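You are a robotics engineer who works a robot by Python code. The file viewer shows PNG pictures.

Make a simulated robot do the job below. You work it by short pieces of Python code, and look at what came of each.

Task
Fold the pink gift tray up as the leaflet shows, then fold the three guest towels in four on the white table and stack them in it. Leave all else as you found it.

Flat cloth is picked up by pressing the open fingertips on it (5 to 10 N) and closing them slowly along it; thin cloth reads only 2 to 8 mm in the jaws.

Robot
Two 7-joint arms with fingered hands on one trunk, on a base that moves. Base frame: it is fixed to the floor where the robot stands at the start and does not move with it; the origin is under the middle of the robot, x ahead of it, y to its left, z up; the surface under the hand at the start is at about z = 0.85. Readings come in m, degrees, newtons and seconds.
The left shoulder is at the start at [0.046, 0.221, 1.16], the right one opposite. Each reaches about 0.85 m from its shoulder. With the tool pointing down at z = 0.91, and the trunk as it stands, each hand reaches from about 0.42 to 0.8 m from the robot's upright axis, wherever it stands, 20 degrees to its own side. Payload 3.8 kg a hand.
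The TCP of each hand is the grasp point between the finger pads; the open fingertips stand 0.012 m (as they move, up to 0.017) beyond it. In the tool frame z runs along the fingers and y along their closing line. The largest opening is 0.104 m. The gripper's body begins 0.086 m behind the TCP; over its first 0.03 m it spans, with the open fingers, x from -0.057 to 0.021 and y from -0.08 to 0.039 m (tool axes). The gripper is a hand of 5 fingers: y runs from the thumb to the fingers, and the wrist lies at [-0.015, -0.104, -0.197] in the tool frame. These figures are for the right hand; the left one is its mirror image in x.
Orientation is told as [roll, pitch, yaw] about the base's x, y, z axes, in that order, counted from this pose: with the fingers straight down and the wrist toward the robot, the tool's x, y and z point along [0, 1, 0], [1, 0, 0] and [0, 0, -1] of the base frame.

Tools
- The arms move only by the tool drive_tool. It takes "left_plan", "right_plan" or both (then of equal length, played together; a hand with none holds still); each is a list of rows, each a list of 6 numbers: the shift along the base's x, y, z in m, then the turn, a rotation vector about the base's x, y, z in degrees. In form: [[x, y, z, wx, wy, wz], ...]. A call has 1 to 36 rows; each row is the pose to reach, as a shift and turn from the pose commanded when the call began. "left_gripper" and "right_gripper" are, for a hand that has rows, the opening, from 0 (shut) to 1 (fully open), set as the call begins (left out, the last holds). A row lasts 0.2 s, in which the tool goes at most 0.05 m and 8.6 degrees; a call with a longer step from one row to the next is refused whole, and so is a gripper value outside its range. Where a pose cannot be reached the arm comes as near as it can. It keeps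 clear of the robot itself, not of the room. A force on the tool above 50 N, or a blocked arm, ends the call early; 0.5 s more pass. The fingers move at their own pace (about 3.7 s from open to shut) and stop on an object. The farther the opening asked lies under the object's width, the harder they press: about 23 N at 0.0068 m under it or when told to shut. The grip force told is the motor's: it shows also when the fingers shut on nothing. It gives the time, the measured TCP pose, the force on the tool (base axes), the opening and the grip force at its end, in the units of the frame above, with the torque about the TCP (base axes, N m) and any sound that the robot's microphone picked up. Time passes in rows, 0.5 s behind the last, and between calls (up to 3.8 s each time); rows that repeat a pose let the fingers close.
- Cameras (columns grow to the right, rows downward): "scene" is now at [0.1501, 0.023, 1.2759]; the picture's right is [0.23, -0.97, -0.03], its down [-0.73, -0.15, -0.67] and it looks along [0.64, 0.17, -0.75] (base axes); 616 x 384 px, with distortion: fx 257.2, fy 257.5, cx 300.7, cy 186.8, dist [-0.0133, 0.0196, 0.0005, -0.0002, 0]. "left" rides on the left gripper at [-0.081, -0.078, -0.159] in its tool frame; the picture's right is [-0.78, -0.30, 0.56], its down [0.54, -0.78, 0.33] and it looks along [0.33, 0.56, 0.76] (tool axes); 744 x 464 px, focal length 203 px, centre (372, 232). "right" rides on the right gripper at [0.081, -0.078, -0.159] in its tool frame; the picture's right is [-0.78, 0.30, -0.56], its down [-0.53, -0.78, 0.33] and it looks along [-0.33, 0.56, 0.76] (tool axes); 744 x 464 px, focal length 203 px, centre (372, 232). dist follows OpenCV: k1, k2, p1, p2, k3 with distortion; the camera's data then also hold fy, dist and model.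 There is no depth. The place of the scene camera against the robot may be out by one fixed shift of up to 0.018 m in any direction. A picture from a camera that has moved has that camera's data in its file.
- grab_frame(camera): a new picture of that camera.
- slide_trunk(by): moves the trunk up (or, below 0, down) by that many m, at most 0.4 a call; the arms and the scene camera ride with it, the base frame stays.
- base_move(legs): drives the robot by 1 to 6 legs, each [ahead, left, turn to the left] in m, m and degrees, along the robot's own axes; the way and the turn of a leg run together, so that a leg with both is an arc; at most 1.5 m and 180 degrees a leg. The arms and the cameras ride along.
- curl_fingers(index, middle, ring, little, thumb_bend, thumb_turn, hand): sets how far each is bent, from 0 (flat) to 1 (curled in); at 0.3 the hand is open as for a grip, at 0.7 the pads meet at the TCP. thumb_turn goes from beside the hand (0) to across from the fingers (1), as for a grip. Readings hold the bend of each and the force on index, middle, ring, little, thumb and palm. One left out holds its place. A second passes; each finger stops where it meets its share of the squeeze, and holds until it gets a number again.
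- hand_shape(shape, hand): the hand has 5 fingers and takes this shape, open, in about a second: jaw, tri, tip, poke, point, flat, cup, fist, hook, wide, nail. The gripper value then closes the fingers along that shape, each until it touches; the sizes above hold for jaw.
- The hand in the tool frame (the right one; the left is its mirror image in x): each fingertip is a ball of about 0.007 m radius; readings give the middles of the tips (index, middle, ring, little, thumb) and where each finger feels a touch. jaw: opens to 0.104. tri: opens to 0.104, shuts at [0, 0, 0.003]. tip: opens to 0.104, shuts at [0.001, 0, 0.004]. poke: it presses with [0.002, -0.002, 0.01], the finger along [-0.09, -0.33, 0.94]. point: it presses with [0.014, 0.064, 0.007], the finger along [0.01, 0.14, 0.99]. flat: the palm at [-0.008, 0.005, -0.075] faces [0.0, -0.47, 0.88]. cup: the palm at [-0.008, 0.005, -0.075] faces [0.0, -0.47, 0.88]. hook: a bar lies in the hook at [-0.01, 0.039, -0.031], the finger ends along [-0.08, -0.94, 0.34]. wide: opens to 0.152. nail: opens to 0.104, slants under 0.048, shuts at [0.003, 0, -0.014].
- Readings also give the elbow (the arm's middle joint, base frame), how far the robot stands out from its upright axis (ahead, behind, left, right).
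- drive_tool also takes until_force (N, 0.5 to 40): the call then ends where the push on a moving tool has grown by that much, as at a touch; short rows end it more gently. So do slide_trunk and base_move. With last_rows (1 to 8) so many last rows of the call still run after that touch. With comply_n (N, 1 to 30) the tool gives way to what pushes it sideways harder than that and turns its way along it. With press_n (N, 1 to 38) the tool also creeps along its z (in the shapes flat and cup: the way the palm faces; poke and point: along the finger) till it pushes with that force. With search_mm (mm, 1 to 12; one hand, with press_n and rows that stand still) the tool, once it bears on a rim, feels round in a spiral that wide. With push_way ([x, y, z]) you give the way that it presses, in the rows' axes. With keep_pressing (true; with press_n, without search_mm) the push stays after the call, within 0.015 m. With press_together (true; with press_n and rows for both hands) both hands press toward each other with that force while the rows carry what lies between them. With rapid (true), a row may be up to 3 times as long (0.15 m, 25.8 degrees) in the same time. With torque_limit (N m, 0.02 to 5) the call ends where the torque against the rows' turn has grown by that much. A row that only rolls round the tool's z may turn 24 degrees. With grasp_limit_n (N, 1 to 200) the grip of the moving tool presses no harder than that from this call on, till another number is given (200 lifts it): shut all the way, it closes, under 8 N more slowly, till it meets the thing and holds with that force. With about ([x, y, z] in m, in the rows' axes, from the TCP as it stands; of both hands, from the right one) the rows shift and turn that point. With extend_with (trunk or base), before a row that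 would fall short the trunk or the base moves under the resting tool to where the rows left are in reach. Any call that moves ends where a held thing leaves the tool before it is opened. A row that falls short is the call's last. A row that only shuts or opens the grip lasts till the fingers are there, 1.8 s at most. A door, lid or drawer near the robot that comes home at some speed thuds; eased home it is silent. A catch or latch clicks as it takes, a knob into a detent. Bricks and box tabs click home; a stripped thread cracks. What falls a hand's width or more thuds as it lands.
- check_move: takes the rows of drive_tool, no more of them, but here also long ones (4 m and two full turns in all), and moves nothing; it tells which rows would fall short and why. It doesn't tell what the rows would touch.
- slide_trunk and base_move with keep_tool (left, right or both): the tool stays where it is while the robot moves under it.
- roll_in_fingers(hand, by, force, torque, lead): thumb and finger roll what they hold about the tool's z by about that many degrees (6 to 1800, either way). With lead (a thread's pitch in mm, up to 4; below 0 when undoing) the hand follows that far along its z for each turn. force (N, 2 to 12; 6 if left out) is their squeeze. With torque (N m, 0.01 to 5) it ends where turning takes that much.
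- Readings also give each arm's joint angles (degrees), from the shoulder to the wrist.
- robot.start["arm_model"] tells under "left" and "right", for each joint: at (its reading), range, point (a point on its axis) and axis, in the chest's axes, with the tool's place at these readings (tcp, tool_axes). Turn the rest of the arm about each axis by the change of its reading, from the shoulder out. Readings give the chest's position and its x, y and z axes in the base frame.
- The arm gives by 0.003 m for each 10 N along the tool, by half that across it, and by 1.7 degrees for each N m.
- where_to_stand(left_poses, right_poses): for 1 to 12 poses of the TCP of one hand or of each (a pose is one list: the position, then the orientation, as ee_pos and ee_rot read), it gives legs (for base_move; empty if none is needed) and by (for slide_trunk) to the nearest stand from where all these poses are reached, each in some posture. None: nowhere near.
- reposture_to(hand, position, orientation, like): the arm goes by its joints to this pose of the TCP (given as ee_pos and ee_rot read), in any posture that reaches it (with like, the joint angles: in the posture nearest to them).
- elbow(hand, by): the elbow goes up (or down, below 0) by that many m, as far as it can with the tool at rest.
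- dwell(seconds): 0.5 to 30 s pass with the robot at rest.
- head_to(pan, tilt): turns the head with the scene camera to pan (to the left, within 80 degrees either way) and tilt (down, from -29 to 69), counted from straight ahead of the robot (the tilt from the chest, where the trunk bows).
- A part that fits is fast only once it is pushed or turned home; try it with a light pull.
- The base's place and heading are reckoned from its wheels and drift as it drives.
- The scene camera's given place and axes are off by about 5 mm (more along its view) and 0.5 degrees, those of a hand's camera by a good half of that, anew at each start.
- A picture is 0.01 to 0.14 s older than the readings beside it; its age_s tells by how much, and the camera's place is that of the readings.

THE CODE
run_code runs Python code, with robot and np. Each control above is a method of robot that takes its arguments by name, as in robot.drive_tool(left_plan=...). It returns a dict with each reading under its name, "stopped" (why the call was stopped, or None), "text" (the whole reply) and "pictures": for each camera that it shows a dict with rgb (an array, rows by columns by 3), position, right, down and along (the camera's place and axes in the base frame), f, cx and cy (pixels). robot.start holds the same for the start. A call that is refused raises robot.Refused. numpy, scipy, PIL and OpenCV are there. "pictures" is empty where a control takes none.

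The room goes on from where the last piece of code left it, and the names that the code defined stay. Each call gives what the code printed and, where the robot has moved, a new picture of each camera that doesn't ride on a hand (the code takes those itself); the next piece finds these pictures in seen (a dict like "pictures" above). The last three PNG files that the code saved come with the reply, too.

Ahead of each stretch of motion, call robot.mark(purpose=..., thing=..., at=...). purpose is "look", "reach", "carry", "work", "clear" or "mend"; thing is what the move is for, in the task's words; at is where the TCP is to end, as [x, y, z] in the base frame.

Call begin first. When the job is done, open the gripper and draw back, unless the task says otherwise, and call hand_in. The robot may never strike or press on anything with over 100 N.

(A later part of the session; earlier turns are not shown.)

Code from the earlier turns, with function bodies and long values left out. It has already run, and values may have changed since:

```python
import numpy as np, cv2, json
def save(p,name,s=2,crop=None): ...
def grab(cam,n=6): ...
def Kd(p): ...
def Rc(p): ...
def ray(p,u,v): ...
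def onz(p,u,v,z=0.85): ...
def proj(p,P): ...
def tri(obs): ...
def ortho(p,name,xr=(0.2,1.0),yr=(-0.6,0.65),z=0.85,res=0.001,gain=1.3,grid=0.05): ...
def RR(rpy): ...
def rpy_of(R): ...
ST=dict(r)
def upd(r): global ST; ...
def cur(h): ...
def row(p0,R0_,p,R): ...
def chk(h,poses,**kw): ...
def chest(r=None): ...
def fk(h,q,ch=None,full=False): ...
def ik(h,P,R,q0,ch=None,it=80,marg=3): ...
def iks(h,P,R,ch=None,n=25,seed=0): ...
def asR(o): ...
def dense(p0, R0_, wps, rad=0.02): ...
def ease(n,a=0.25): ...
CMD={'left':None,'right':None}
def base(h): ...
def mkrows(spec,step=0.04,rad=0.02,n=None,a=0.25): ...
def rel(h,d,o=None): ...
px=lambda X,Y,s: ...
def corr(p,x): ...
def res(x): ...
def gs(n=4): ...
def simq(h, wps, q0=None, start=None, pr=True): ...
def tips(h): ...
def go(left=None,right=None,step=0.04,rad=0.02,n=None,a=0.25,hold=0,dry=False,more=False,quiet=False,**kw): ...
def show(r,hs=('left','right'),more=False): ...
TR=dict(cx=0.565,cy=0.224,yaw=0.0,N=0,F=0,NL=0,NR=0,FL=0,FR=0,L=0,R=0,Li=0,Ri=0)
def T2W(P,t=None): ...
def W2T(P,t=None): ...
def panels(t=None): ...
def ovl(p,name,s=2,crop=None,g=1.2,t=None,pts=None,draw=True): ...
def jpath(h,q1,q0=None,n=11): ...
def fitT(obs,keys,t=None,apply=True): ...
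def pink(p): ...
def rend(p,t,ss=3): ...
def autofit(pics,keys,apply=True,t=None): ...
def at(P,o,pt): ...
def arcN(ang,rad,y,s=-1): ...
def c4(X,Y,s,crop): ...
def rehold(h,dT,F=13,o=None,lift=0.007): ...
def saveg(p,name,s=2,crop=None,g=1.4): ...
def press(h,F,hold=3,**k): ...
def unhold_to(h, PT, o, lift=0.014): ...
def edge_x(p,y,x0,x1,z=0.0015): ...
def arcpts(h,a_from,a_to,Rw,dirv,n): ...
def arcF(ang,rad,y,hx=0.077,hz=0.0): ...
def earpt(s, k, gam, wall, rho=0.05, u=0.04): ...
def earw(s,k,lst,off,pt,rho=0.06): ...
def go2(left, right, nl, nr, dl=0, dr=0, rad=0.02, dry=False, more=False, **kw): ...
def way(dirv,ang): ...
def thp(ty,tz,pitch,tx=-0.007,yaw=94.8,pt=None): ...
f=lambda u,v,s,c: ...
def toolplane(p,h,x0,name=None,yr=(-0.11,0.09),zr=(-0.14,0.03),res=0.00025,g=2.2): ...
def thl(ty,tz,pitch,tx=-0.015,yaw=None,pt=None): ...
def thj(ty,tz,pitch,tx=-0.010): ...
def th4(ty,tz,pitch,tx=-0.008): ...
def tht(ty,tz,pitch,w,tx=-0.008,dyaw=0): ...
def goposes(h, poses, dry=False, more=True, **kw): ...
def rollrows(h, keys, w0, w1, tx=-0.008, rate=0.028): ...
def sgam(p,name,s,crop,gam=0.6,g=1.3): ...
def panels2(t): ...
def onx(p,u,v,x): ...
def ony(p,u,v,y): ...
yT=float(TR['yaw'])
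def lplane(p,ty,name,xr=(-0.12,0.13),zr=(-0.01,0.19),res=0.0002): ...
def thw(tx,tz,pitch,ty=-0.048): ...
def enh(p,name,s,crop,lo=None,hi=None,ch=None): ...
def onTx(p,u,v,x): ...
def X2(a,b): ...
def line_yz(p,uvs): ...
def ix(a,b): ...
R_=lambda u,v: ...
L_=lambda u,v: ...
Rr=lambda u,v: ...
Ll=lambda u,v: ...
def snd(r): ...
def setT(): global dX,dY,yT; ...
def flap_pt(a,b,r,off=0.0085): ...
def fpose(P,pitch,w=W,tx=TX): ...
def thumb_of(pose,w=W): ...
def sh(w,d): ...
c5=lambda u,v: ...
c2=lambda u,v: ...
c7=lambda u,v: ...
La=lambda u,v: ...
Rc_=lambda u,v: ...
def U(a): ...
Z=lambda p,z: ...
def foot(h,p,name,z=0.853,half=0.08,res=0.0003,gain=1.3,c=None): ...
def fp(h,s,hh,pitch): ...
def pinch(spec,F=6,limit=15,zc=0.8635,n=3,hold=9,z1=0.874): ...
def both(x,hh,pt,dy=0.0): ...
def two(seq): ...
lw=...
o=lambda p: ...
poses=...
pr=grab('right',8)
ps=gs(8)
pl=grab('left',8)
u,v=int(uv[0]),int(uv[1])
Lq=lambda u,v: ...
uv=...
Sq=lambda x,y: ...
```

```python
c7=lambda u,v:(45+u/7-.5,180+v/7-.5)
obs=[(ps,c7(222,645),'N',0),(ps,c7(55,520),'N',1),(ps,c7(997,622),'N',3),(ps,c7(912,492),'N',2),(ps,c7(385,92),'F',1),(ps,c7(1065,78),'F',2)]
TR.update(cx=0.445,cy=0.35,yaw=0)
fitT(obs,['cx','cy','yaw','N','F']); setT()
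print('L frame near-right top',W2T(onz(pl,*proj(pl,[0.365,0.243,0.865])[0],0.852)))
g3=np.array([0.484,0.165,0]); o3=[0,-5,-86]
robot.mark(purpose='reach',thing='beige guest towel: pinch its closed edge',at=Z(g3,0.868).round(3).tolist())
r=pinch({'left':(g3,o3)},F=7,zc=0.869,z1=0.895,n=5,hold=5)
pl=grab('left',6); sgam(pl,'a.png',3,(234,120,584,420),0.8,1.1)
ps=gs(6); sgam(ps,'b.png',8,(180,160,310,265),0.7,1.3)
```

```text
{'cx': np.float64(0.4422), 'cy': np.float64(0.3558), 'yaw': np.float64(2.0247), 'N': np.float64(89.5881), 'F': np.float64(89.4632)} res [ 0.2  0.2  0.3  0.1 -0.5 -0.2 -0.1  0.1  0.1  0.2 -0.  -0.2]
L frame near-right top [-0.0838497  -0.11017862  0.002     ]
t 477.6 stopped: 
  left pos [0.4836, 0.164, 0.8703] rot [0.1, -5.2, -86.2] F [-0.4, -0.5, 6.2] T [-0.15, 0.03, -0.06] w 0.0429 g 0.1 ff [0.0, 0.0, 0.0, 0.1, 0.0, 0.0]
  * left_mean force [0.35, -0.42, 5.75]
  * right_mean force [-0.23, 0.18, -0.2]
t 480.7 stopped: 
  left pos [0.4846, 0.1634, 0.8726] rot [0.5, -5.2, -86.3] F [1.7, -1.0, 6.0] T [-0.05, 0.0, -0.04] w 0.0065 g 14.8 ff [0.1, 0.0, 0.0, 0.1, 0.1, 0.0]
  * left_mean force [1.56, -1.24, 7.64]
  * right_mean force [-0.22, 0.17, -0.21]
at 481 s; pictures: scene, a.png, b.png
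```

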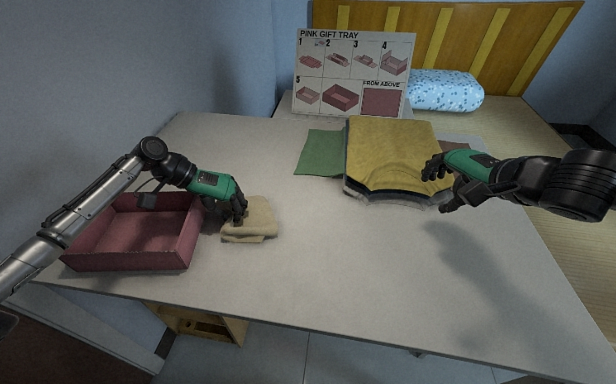

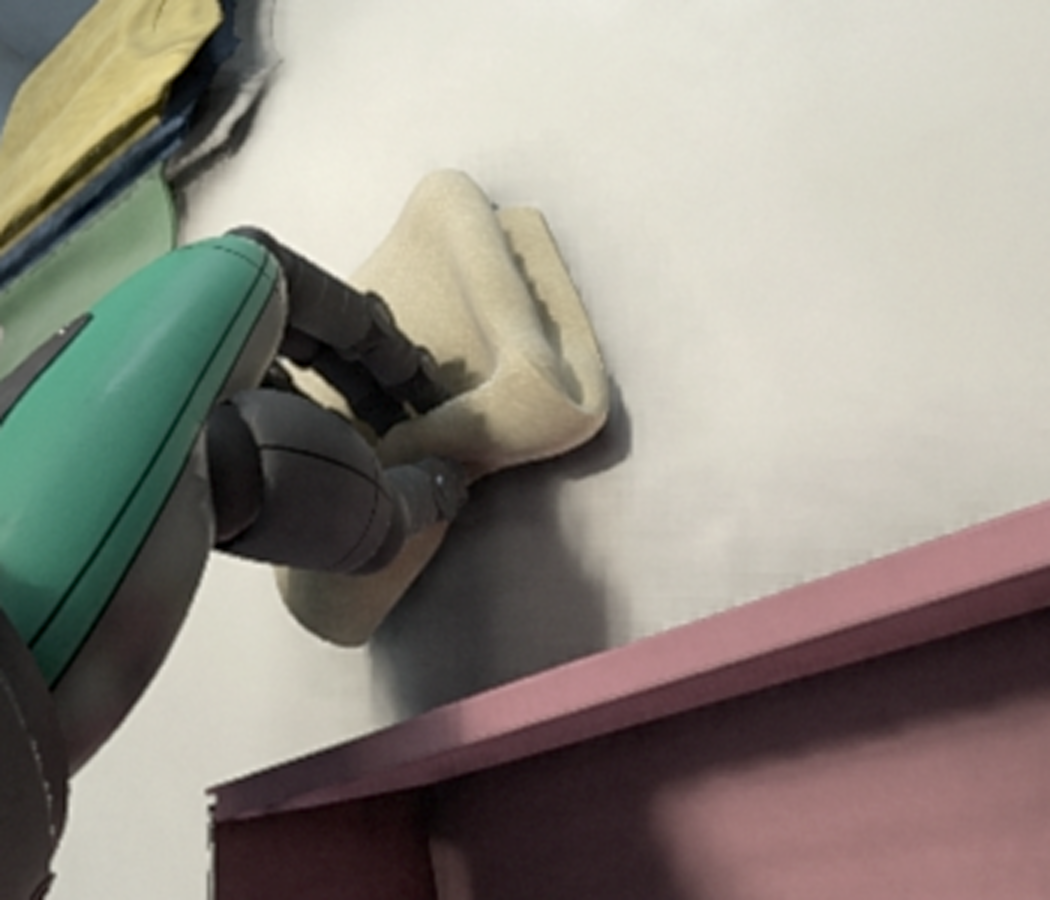

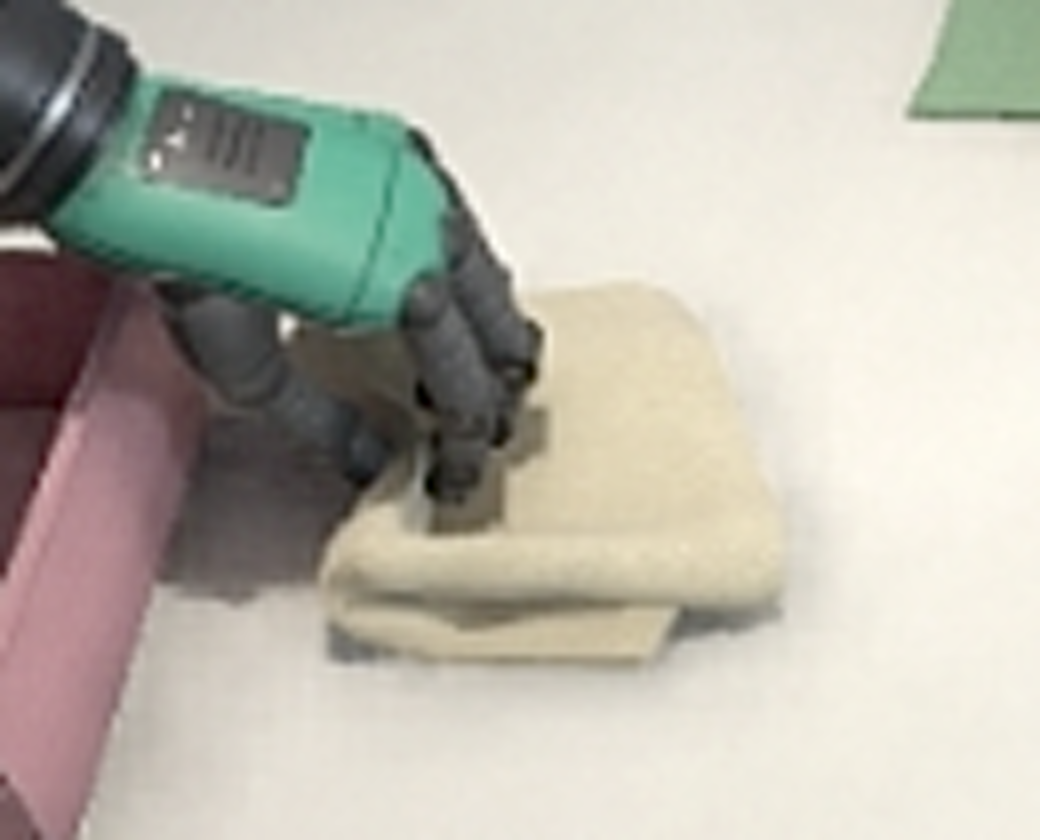

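```python
CMD['left']=None
oT=lambda p:[0,p,yT-90]
lw=[((0.483,0.152,0.92),[0,-6,-86]),((0.47,0.145,1.03),[0,-10,-87]),((0.452,0.21,1.078),oT(-12)),(T2W([-0.002,-0.045,0.222]),oT(-12))]
simq('left',lw+[(T2W([-0.002,-0.06,0.15]),oT(-8)),(T2W([-0.002,0.045,0.03]),oT(-10))])
go(left=lw,step=0.025,rad=0.04,dry=True)
robot.mark(purpose='carry',thing='beige guest towel: into the tray',at=T2W([-0.002,0.045,0.03]).round(3).tolist())
r=go(left=lw,step=0.025,rad=0.04,more=True)
robot.dwell(seconds=0.5) if False else None
ps=gs(1); pl=grab('left',1); pr=grab('right',1)
sgam(ps,'b.png',4,(20,90,270,290),0.7,1.3)
sgam(pl,'a.png',3,(234,120,584,440),0.8,1.1)
```

```text
[0.483 0.152 0.92 ] [ -0.  -6. -86.] q [ 40.  34. -32.  80.  84. -81. -66.] elb [0.18 0.37 1.07] err 0.0
[0.47  0.145 1.03 ] [ -0. -10. -87.] q [ 45.  37. -28.  89.  91. -88. -56.] elb [0.19 0.38 1.1 ] err 0.0
[0.452 0.21  1.078] [  0. -12. -88.] q [ 45.  44. -20.  90. 100. -95. -58.] elb [0.17 0.42 1.11] err 0.0
[0.442 0.311 1.072] [  0. -12. -88.] q [  42.   52.  -15.   82.  104. -102.  -69.] elb [0.14 0.45 1.13] err 0.0
[0.442 0.296 1.   ] [  0.  -8. -88.] q [ 36.  50. -18.  84.  99. -95. -73.] elb [0.13 0.44 1.11] err 0.0
[0.439 0.401 0.88 ] [  0. -10. -88.] q [  37.   47.  -20.   52.   96.  -97. -103.] elb [0.14 0.43 1.1 ] err 0.0
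17 rows; every row is in reach
left fingertips at the last pose, as now bent (base frame): [[0.435, 0.297, 1.067], [0.452, 0.298, 1.066], [0.469, 0.305, 1.068], [0.484, 0.307, 1.081], [0.441, 0.319, 1.063]]
t 484.6 stopped: 
  left pos [0.4402, 0.3123, 1.0677] rot [-0.4, -11.5, -88.1] F [0.5, -0.7, -0.8] T [0.07, 0.07, -0.06] w 0.0062 g 15.1 ff [0.0, 0.0, 0.0, 0.0, 0.1, 0.0]
    q [41.5, 51.9, -14.4, 82.1, 104.1, -101.8, -69.4] elb [0.142, 0.4461, 1.129] tips [[-0.0068, 0.0139, 0.0032], [0.011, 0.0141, 0.0051], [0.0285, 0.0078, 0.0011], [0.0427, 0.009, -0.012], [0.0, -0.0069, 0.0023]] bend [0.65, 0.64, 0.7, 0.7, 0.69, 1.0]
at 485 s; pictures: scene, b.png, a.png
```

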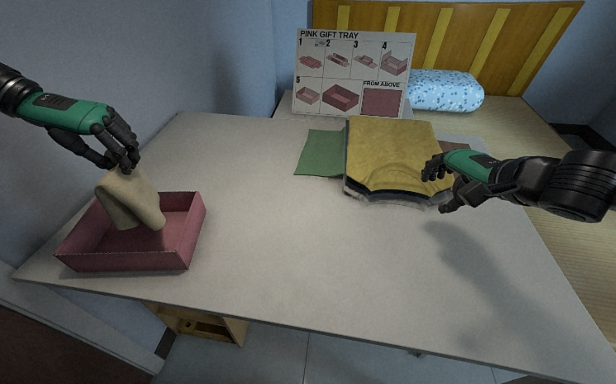

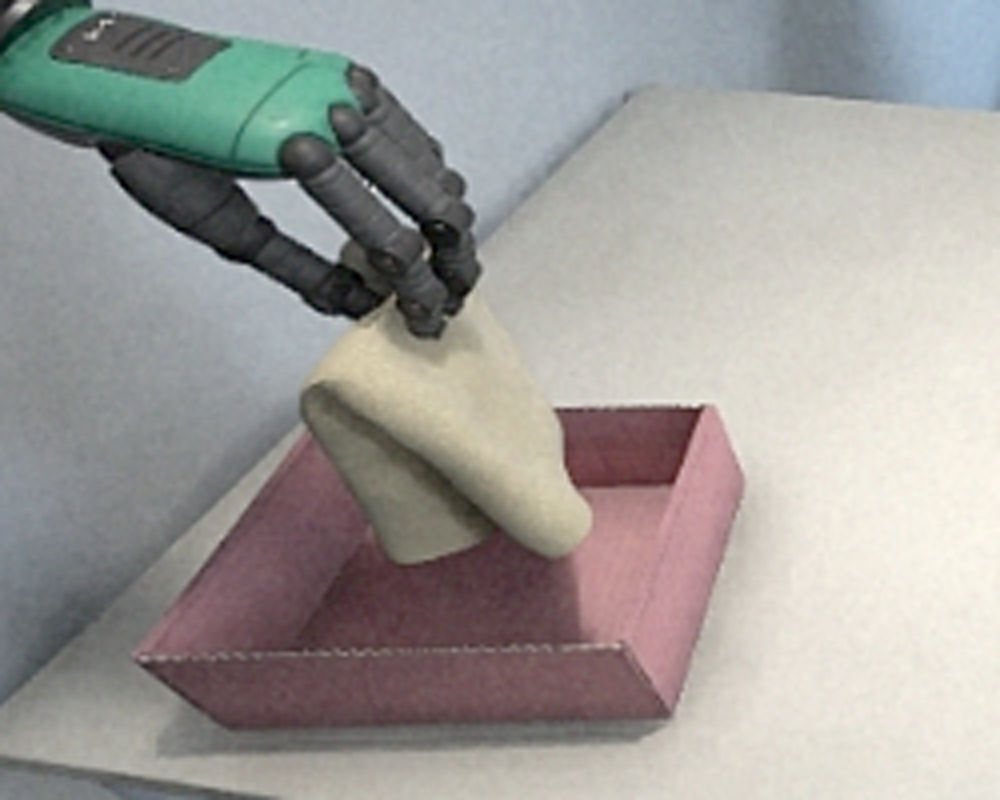

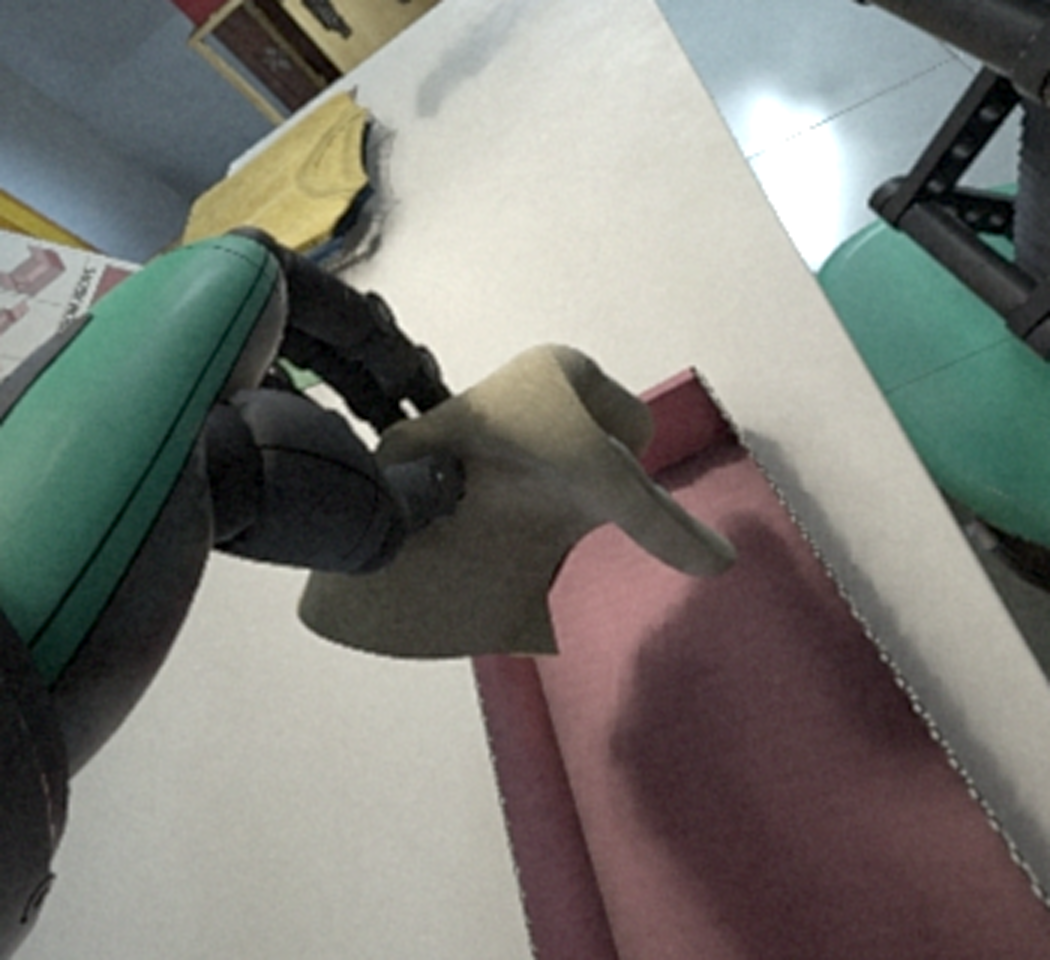

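```python
oT=lambda p,dy=0:[0,p,yT-90+dy]
lw=[(T2W([-0.006,-0.052,0.185]),oT(-10,2)),(T2W([-0.012,-0.098,0.135]),oT(-8,8)),(T2W([-0.012,-0.082,0.108]),oT(-8,10)),(T2W([-0.006,-0.01,0.055]),oT(-10,8)),(T2W([0.0,0.025,0.038]),oT(-10,2)),(T2W([0.001,0.048,0.034]),oT(-8,-2))]
simq('left',lw)
go(left=lw,step=0.016,rad=0.015,dry=True)
r=go(left=lw,step=0.016,rad=0.015,more=True)
ps=gs(4); pl=grab('left',4)
sgam(ps,'b.png',6,(30,150,220,290),0.7,1.3)
sgam(pl,'a.png',3,(234,120,584,440),0.7,1.2)
```

```text
[0.438 0.304 1.035] [  0. -10. -86.] q [ 36.  52. -14.  86. 102. -96. -69.] elb [0.13 0.45 1.12] err 0.0
[0.434 0.257 0.985] [ -0.  -8. -80.] q [ 28.  51. -16.  95.  96. -85. -62.] elb [0.11 0.44 1.1 ] err 0.0
[0.433 0.273 0.958] [ -0.  -8. -78.] q [ 24.  52. -14.  93.  95. -82. -65.] elb [0.1  0.44 1.09] err 0.0
[0.437 0.346 0.905] [  0. -10. -80.] q [ 25.  51. -14.  75.  98. -86. -84.] elb [0.1  0.44 1.09] err 0.0
[0.441 0.381 0.888] [  0. -10. -86.] q [ 33.  48. -18.  59.  97. -94. -97.] elb [0.13 0.43 1.1 ] err 0.0
[0.442 0.404 0.884] [  0.  -8. -90.] q [  39.   47.  -21.   52.   94.  -98. -104.] elb [0.15 0.43 1.11] err 0.0
22 rows; every row is in reach
left fingertips at the last pose, as now bent (base frame): [[0.433, 0.391, 0.878], [0.451, 0.391, 0.877], [0.468, 0.397, 0.88], [0.483, 0.398, 0.893], [0.44, 0.412, 0.877]]
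t 490.9 stopped: 
  left pos [0.4408, 0.4049, 0.8798] rot [-0.4, -7.8, -89.8] F [0.2, -0.7, -0.1] T [-0.01, 0.05, -0.03] w 0.0062 g 14.9 ff [0.1, 0.0, 0.0, 0.0, 0.1, 0.0]
    q [39.1, 46.3, -20.1, 50.8, 91.9, -98.3, -103.9] elb [0.1492, 0.425, 1.1039] tips [[-0.0068, 0.0139, 0.0032], [0.0108, 0.0134, 0.0046], [0.0278, 0.0074, 0.001], [0.0427, 0.009, -0.012], [-0.0003, -0.0085, 0.0029]] bend [0.65, 0.65, 0.7, 0.7, 0.69, 1.0]
at 491 s; pictures: scene, b.png, a.png
```

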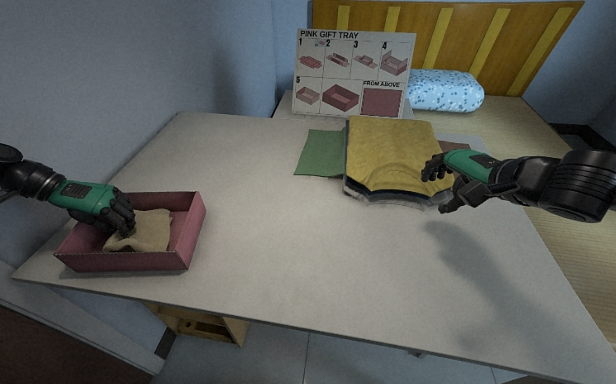

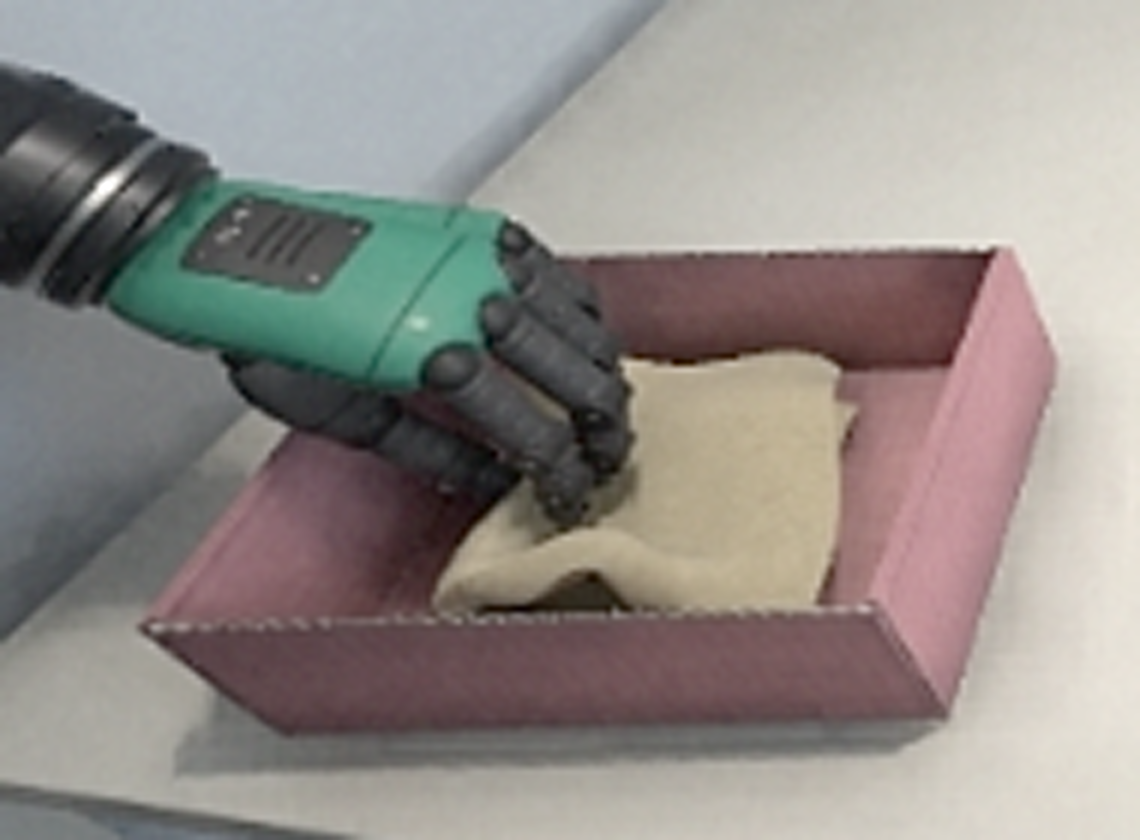

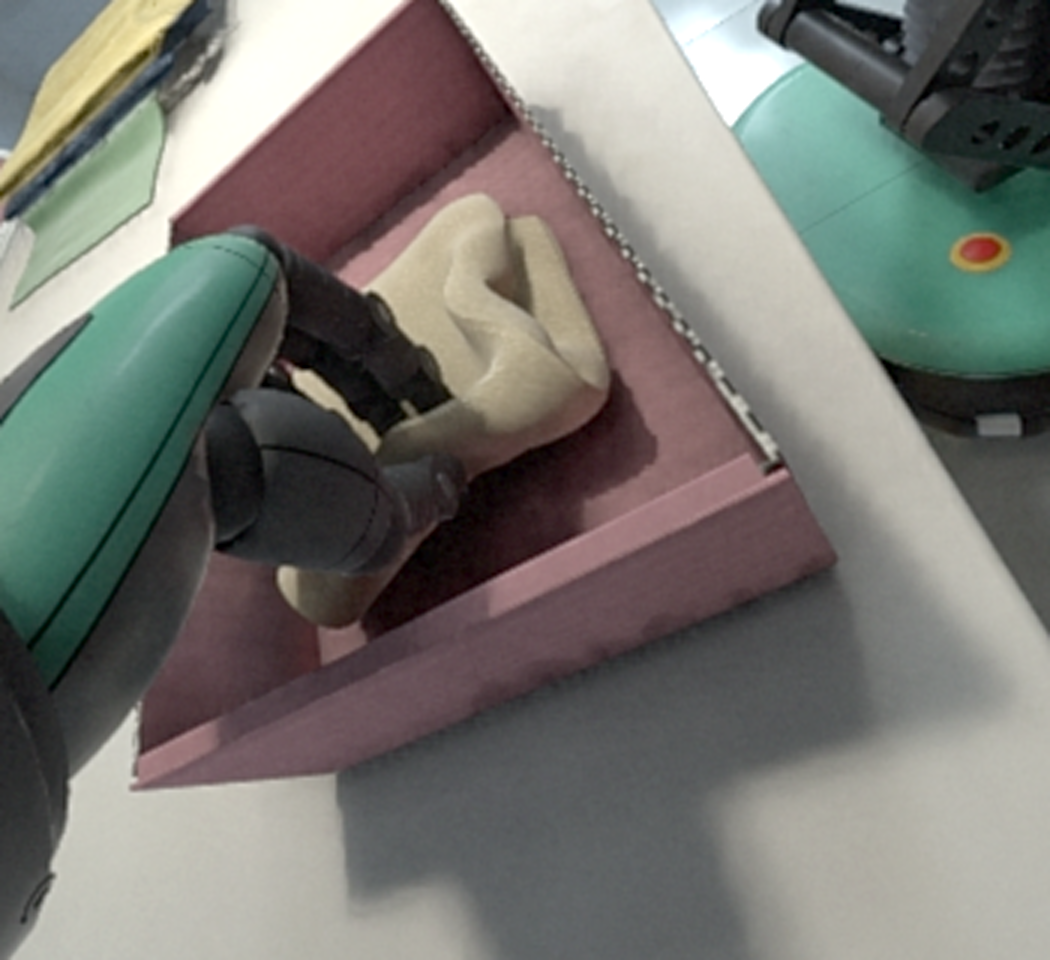

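```python
robot.mark(purpose='clear',thing='beige guest towel',at=T2W([0,0.0,0.16]).round(3).tolist())
poses=[(T2W([0.001,y,z]),oT(p,-2)) for y,z,p in ((0.047,0.034,-6),(0.046,0.035,-3),(0.048,0.037,0),(0.053,0.040,1),(0.060,0.044,1),(0.064,0.052,1),(0.063,0.068,0),(0.055,0.095,-2),(0.035,0.125,-4),(0.01,0.145,-5),(0.0,0.15,-5))]
r=goposes('left',poses,left_gripper=0.33,more=False)
ps=gs(6); pl=grab('left',6)
sgam(ps,'b.png',6,(30,150,220,290),0.7,1.3)
c=T2W([0,0,0]); ortho(pl,'a.png',xr=(c[0]-0.11,c[0]+0.11),yr=(c[1]-0.13,c[1]+0.13),z=0.865,res=0.00025,gain=1.5)
```

```text
t 493.5 stopped: 
  left pos [0.4418, 0.357, 0.9962] rot [-0.4, -4.6, -89.9] F [0.1, 0.0, -0.6] T [-0.04, 0.03, 0.01] w 0.0351 g 0.1 ff [0.1, 0.0, 0.1, 0.0, 0.0, 0.0]
at 494 s; pictures: scene, b.png, a.png
```

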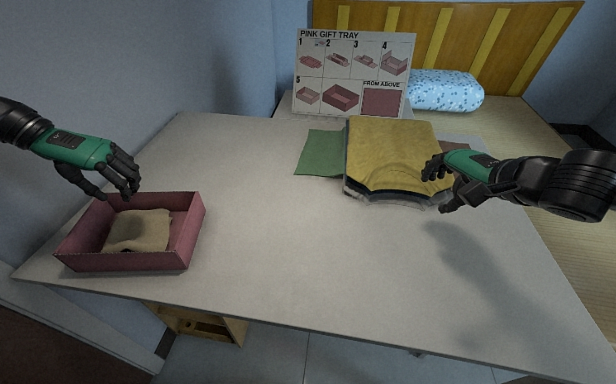

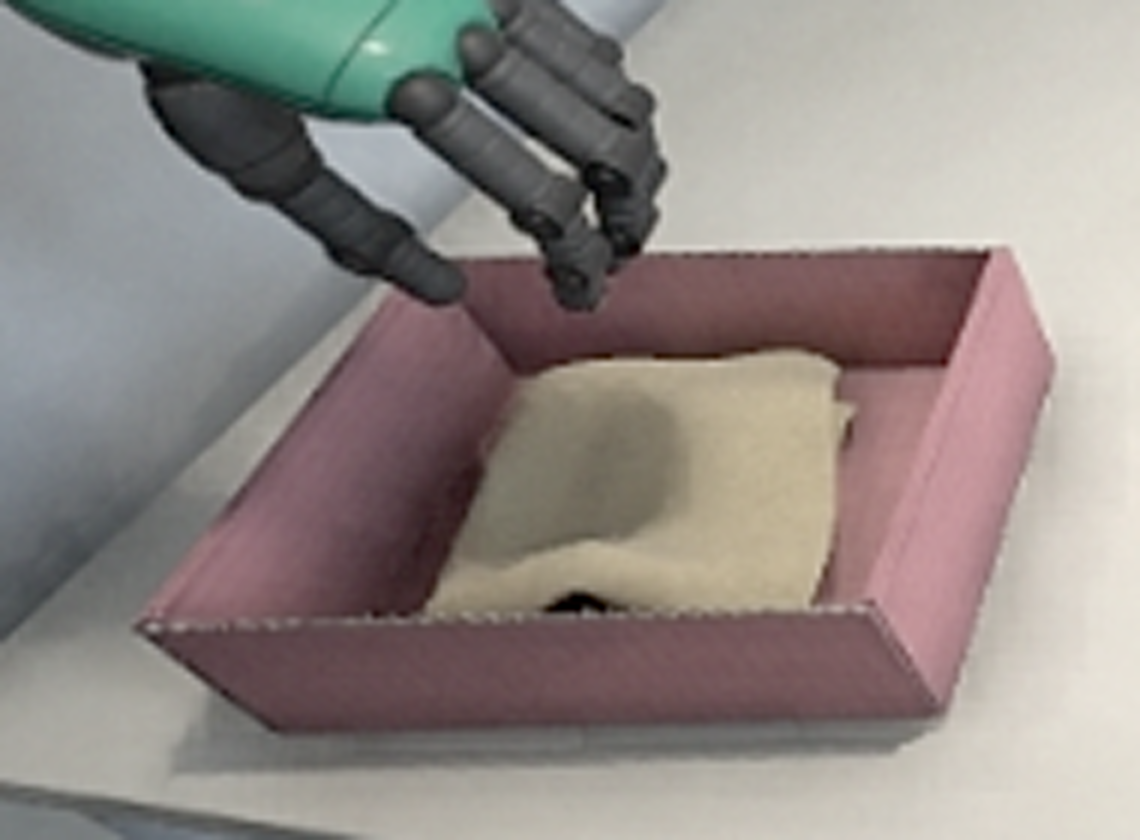

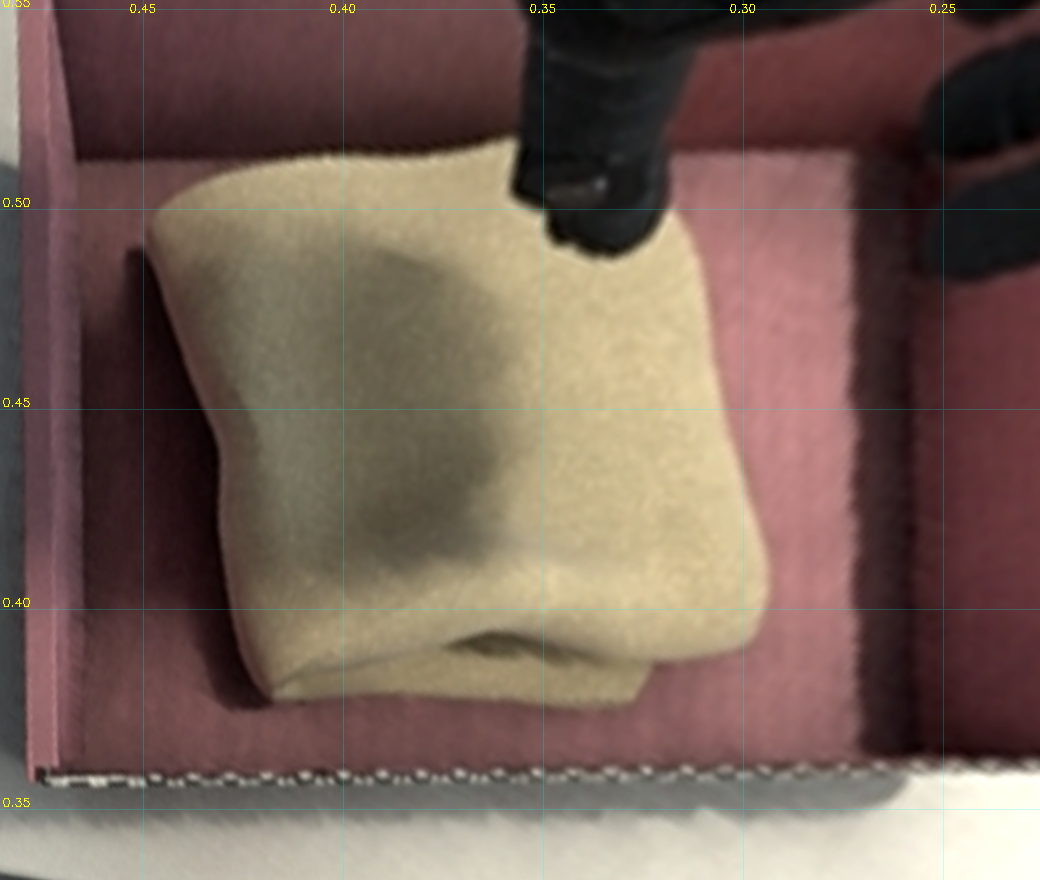

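```python
pl=grab('left',6); pr=grab('right',6)
sgam(pl,'a.png',1.6,(0,0,744,464),0.6,1.2); sgam(pr,'c.png',1.6,(0,0,744,464),0.7,1.2)
sgam(seen['scene'],'b.png',2,(0,200,616,384),0.5,1.4)
print(ST['stands out'],ST['chest position'],ST['trunk travel left (down, up)'])
print({k:v for k,v in robot.start.items() if k in('stands out','chest position','trunk travel left (down, up)')})
```

```text
[0.53, 0.34, 0.54, 0.58] [-0.0378, -0.0, 1.257] [-0.328, 0.128]
{'trunk travel left (down, up)': [-0.237, 0.219], 'stands out': [0.55, 0.32, 0.53, 0.39], 'chest position': [0.0071, 0.0, 1.1648]}
at 494 s; pictures: a.png, c.png, b.png
```

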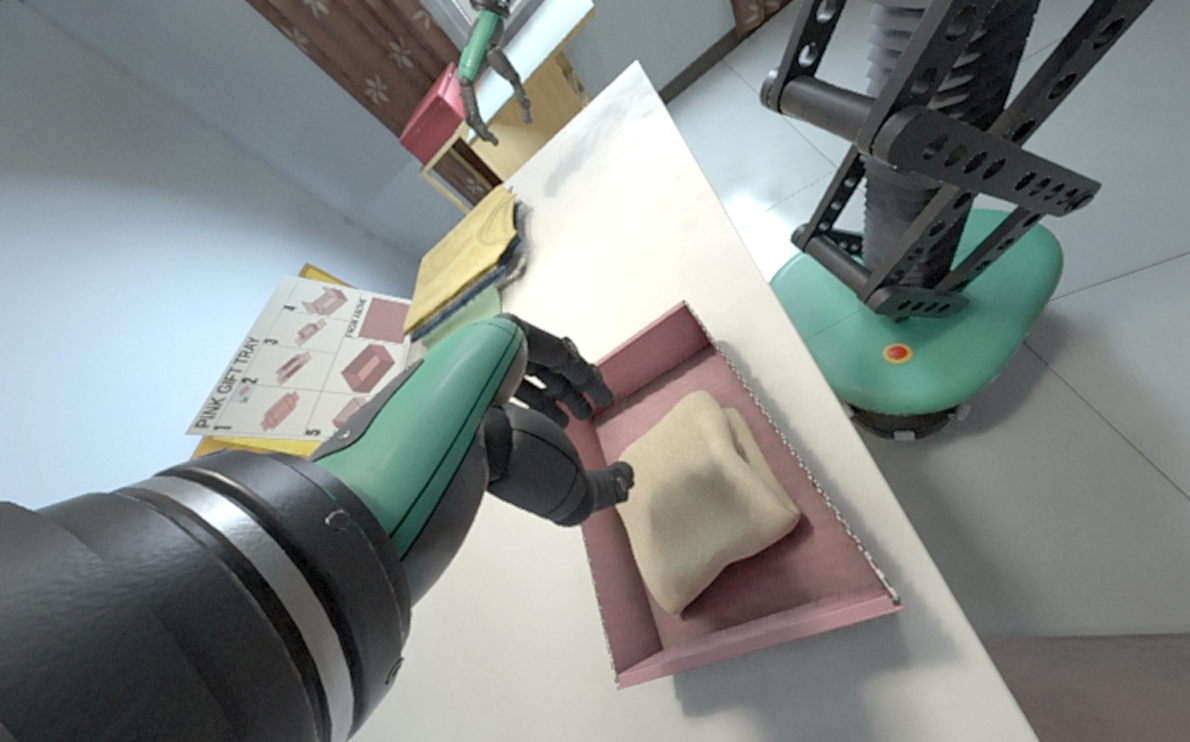

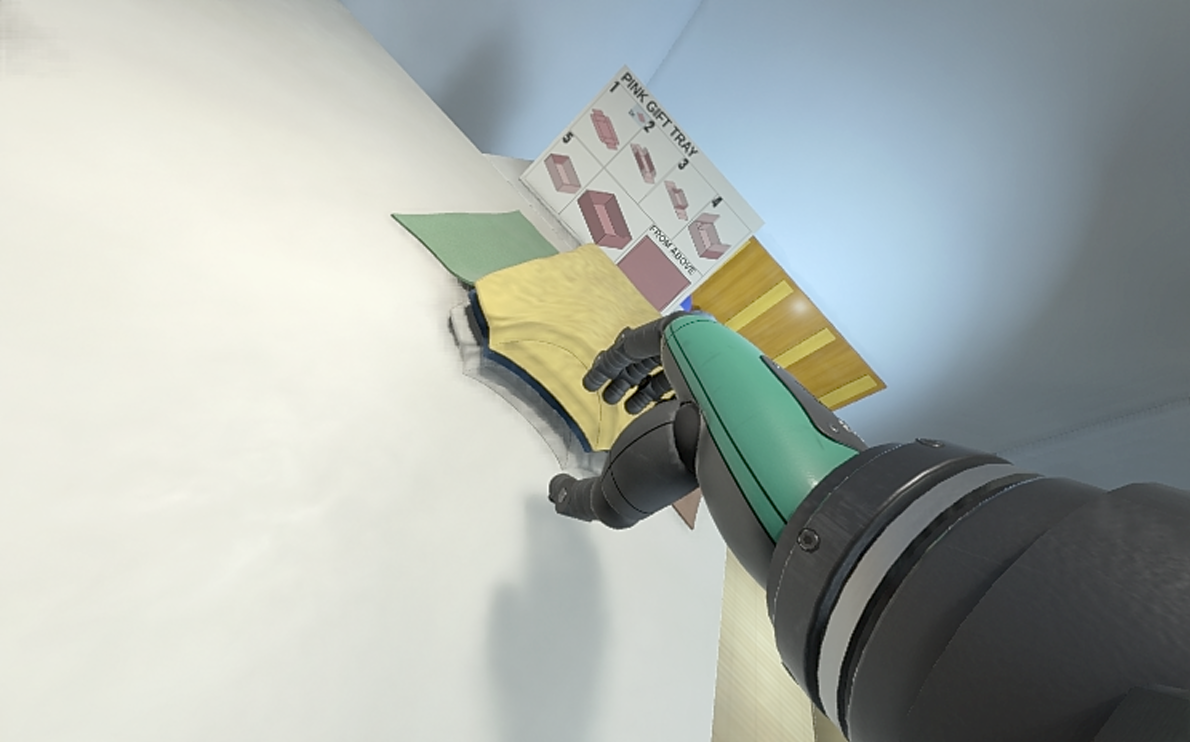

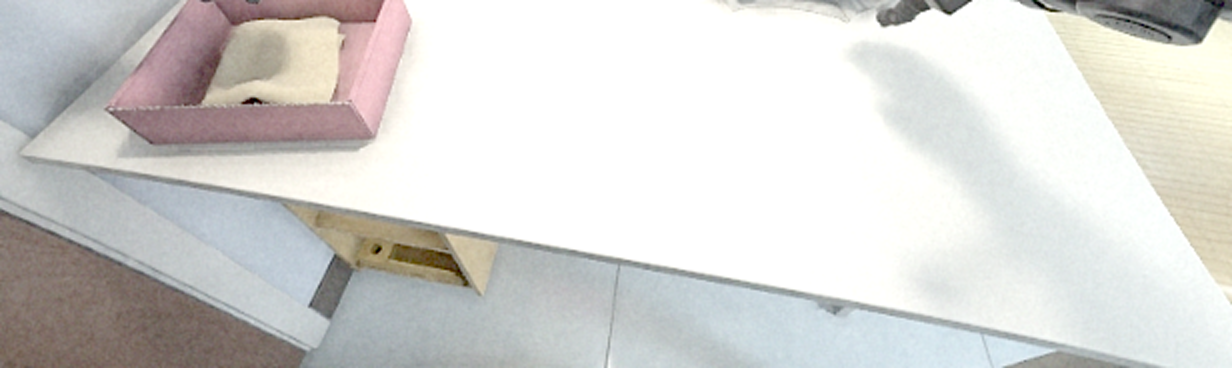

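```python
def sym(p,a,b):
    o=np.array(p['position']); d1=ray(p,*a); d2=ray(p,*b)
    A=np.array([[d1[0],-d2[0]],[d1[2],-d2[2]],[d1[1],d2[1]]]); s=np.linalg.lstsq(A,[0,0,-2*o[1]],rcond=None)[0]
    return (o+d1*s[0]).round(3),(o+d2*s[1]).round(3)
k=1.6
print('upper bar',sym(pl,(772/k,92/k),(900/k,143/k)))
print('lower bar',sym(pl,(798/k,238/k),(885/k,302/k)))
for uv in ((772,280),(850,403),(905,415),(1060,270)): print('base',onz(pl,uv[0]/k,uv[1]/k,0.2).round(3))
print('wheel',onz(pl,905/k,437/k,0.08).round(3))
s_=seen['scene']
for uv in ((483,293),(357,265),(835,312),(985,335),(1055,352)): print('floor',onz(s_,uv[0]/2,200+uv[1]/2,0.0).round(3))
```

```text
upper bar (array([ 0.081, -0.122,  0.801]), array([0.082, 0.122, 0.799]))
lower bar (array([ 0.082, -0.122,  0.471]), array([0.077, 0.122, 0.473]))
base [ 0.108 -0.265  0.2  ]
base [0.18  0.176 0.2  ]
base [0.114 0.249 0.2  ]
base [-0.279  0.118  0.2  ]
wheel [0.117 0.269 0.08 ]
floor [0.432 0.277 0.   ]
floor [0.493 0.592 0.   ]
floor [ 0.393 -0.536  0.   ]
floor [ 0.354 -0.853  0.   ]
floor [ 0.328 -0.985  0.   ]
at 494 s; pictures: none, as the robot has not moved
```

```python
robot.mark(purpose='reach',thing='green guest towel',at=[0.73,-0.035,0.866])
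r=upd(robot.base_move(legs=[[0.085,0,0]])); show(r); snd(r); print(r['robot x, y, heading'],r['chest position'])
CMD['left']=None; CMD['right']=None
ps=gs(8); SP1=ps; ortho(ps,'b.png',xr=(0.45,1.0),yr=(-0.62,0.25),z=0.853,res=0.0008,gain=1.5)
pr=grab('right',6); sgam(pr,'c.png',2,(120,40,620,420),0.8,1.1)
```

```text
t 495.3 stopped: 
  left pos [0.5272, 0.357, 0.9949] rot [-0.5, -4.7, -89.9] F [0.4, -0.3, -0.4] T [0.03, 0.06, -0.02] w 0.0351 g 0.0 ff [0.0, 0.1, 0.0, 0.0, 0.0, 0.0]
  right pos [0.5351, -0.2719, 0.9981] rot [0.0, -15.3, 9.8] F [0.0, 0.1, -0.3] T [-0.01, -0.03, -0.01] w 0.0541 g 0.1 ff [0.0, 0.0, 0.1, 0.0, 0.0, 0.0]
[]
[0.0621, -0.0005, -0.1] [0.0471, 0.0002, 1.257]
at 495 s; pictures: scene, b.png, c.png
```

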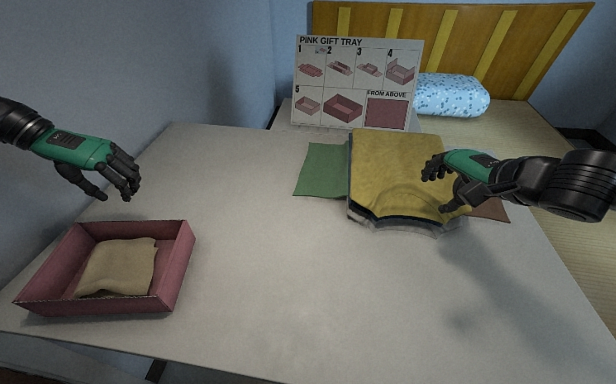

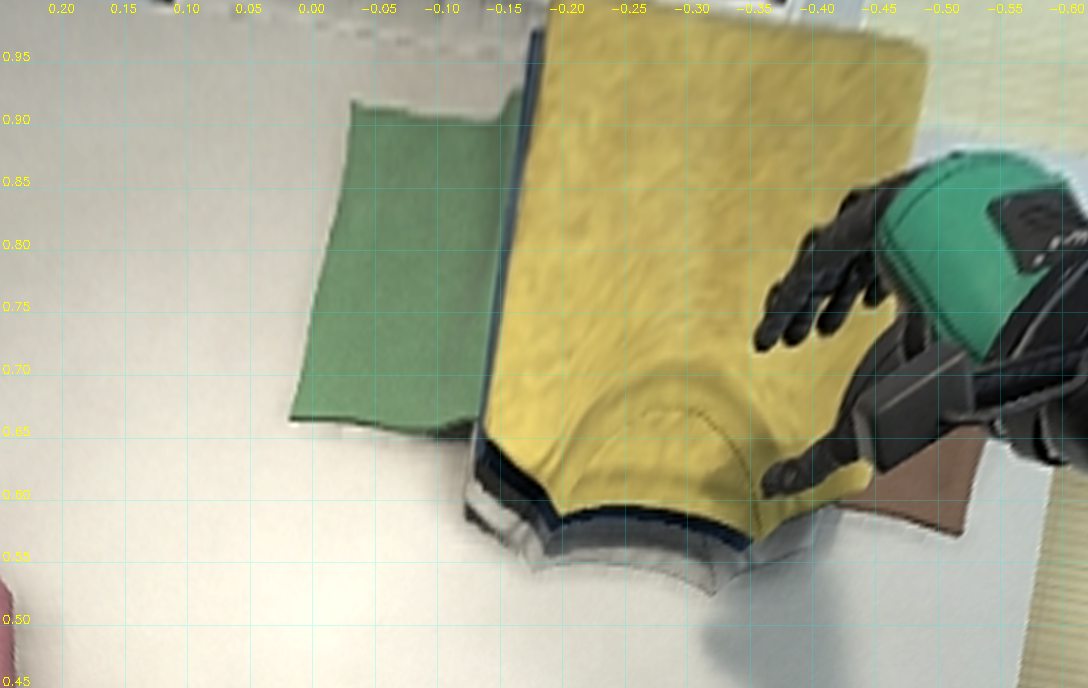

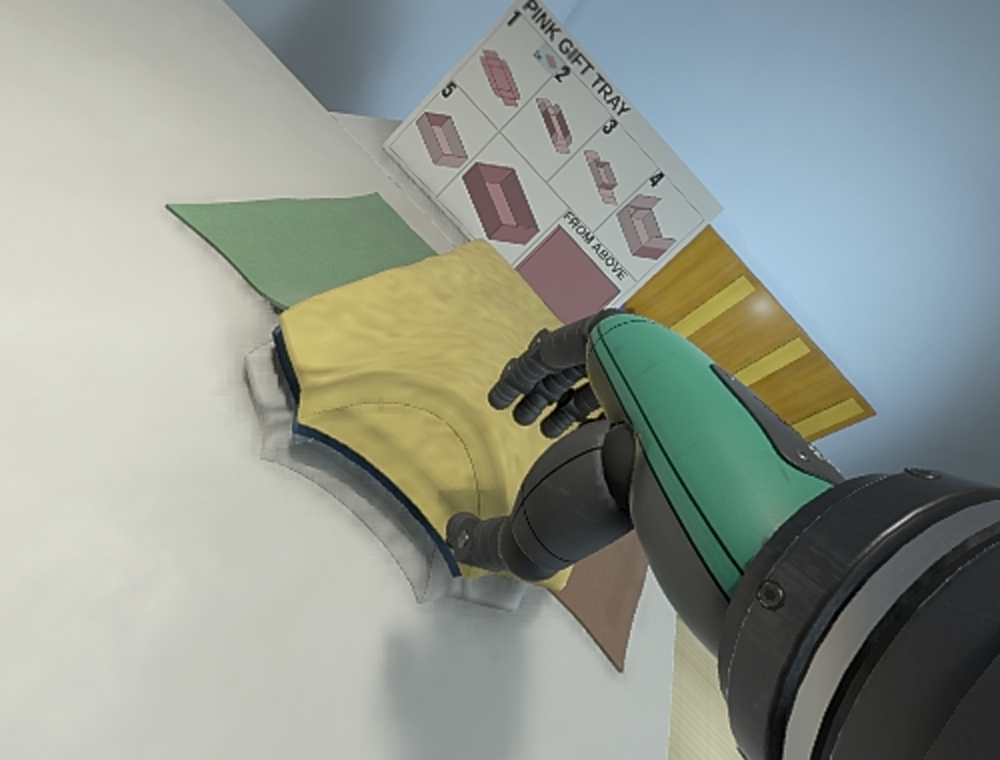

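```python
def XW(a,b):
    P,e=X2(a,b); return T2W(P).round(4),e
Sq=lambda x,y,z=0.853:tuple(proj(ps,[x,y,z])[0]); Rq=lambda u,v:(120+u/2-.5,40+v/2-.5)
print('yellow near-left',XW((ps,Sq(0.655,-0.139)),(pr,Rq(281,316))))
print('yellow collar left',XW((ps,Sq(0.587,-0.198)),(pr,Rq(299,420))))
print('yellow near-right',XW((ps,Sq(0.615,-0.447)),(pr,Rq(566,587))))
print('green near-left',XW((ps,Sq(0.665,0.018)),(pr,Rq(166,206))),'brown near-right',XW((ps,Sq(0.572,-0.519)),(pr,Rq(622,671))))
oG=[0,-1,-11]; gG=np.array([0.733,-0.033,0])
lw=[((0.56,0.25,1.0),[0,-4,-60]),((0.70,0.02,0.95),[0,-2,-15]),(Z(gG,0.878),oG)]
rw=[((0.62,-0.31,0.99),[0,-6,4]),((0.675,-0.325,0.955),[0,-1,0])]
simq('left',lw); simq('right',rw)
go2(lw,rw,nl=17,nr=9,dr=2,dry=True)
```

```text
yellow near-left (array([ 0.6064, -0.1262,  0.9024]), np.float64(0.0028))
yellow collar left (array([ 0.5552, -0.1829,  0.8932]), np.float64(0.0013))
yellow near-right (array([ 0.5575, -0.3889,  0.9193]), np.float64(0.0007))
green near-left (array([0.6731, 0.0184, 0.8435]), np.float64(0.0016)) brown near-right (array([ 0.5664, -0.5118,  0.8603]), np.float64(0.0002))
[0.56 0.25 1.  ] [  0.  -4. -60.] q [ 32.  50. -18.  98.  83. -77. -40.] elb [0.21 0.44 1.1 ] err 0.0
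[0.7  0.02 0.95] [  0.  -2. -15.] q [ 53.   8. -43.  69.  23. -68.  23.] elb [0.33 0.24 1.09] err 0.0
[ 0.733 -0.033  0.878] [  0.  -1. -11.] q [ 62.  -9. -46.  31.  18. -50.  26.] elb [0.34 0.15 1.13] err 0.0
[ 0.62 -0.31  0.99] [ 0. -6.  4.] q [ 59.  68. -63. 103.  53. -51.  37.] elb [ 0.2  -0.48  1.19] err 0.0
[ 0.675 -0.325  0.955] [ 0. -1.  0.] q [ 62.  55. -64.  82.  55. -54.  30.] elb [ 0.26 -0.45  1.17] err 0.0
max step 0.037 6.5
max step 0.021 2.4
every row is in reach
left fingertips at the last pose, as now bent (base frame): [[0.755, -0.044, 0.875], [0.757, -0.027, 0.875], [0.762, -0.011, 0.879], [0.766, 0.003, 0.892], [0.707, -0.028, 0.876]]
right fingertips at the last pose, as now bent (base frame): [[0.708, -0.319, 0.952], [0.708, -0.336, 0.952], [0.707, -0.353, 0.956], [0.71, -0.367, 0.968], [0.639, -0.325, 0.952]]
at 495 s; pictures: scene
```

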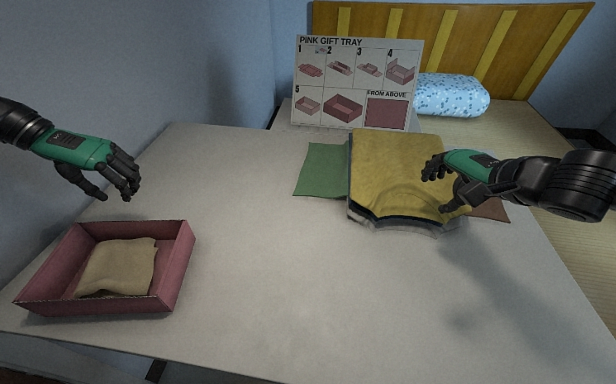

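```python
robot.mark(purpose='reach',thing='green guest towel, and the shirt pile to steady it',at=Z(gG,0.866).round(3).tolist())
r=go2(lw,rw,nl=17,nr=9,dr=2,left_gripper=1.0)
r=go(right=[((0.675,-0.325,0.905),[0,-1,0])],n=5,a=0.1,until_force=2.5)
r=press('right',4,hold=2,more=True)
pl=grab('left',6); foot('left',pl,'a.png',half=0.13,res=0.0003,gain=1.1)
pr=grab('right',6); sgam(pr,'c.png',2,(120,40,620,420),0.8,1.1)
```

```text
t 499.2 stopped: 
  left pos [0.7315, -0.0334, 0.8791] rot [0.0, -0.9, -10.9] F [0.4, -0.2, -0.5] T [0.02, 0.03, -0.01] w 0.1017 g 0.0 ff [0.1, 0.0, 0.0, 0.0, 0.0, 0.0]
  right pos [0.6732, -0.3247, 0.9551] rot [0.0, -1.0, -0.1] F [0.1, 0.4, -0.1] T [-0.05, -0.01, -0.02] w 0.0541 g 0.0 ff [0.0, 0.1, 0.0, 0.0, 0.0, 0.0]
t 501.2 stopped: stopped in row 4 (right hand): the force on the tool changed by as much as was asked; the commanded pose now l
  right pos [0.6738, -0.324, 0.9253] rot [0.0, -0.9, -0.1] F [-0.2, 0.3, 1.5] T [-0.03, 0.06, -0.01] w 0.0546 g 0.1 ff [0.0, 0.1, 0.0, 0.1, 1.7, 0.0]
  * right_touch [None, None, None, None, [0.0031, -0.0406, 0.0113]]
t 502.3 stopped: 
  right pos [0.6735, -0.3252, 0.924] rot [0.0, -0.9, -0.1] F [-0.4, 0.8, 3.2] T [-0.06, 0.13, -0.04] w 0.0543 g 0.0 ff [0.0, 0.0, 0.0, 0.0, 3.0, 0.0]
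    q [60.3, 53.6, -65.7, 79.7, 54.0, -50.1, 30.4] elb [0.2549, -0.441, 1.162] tips [[0.0052, 0.0335, 0.0038], [-0.0109, 0.0345, 0.0048], [-0.0282, 0.0339, -0.0001], [-0.0419, 0.0371, -0.0121], [0.0, -0.0344, 0.0034]] bend [0.49, 0.49, 0.5, 0.49, 0.5, 1.0]
  * left_mean force [0.16, -0.35, -0.23]
  * right_mean force [-0.35, 0.39, 2.6]
  * right_still pressing with 4
  * right_touch [None, None, None, None, [0.005, -0.0388, 0.0108]]
at 502 s; pictures: scene, a.png, c.png
```

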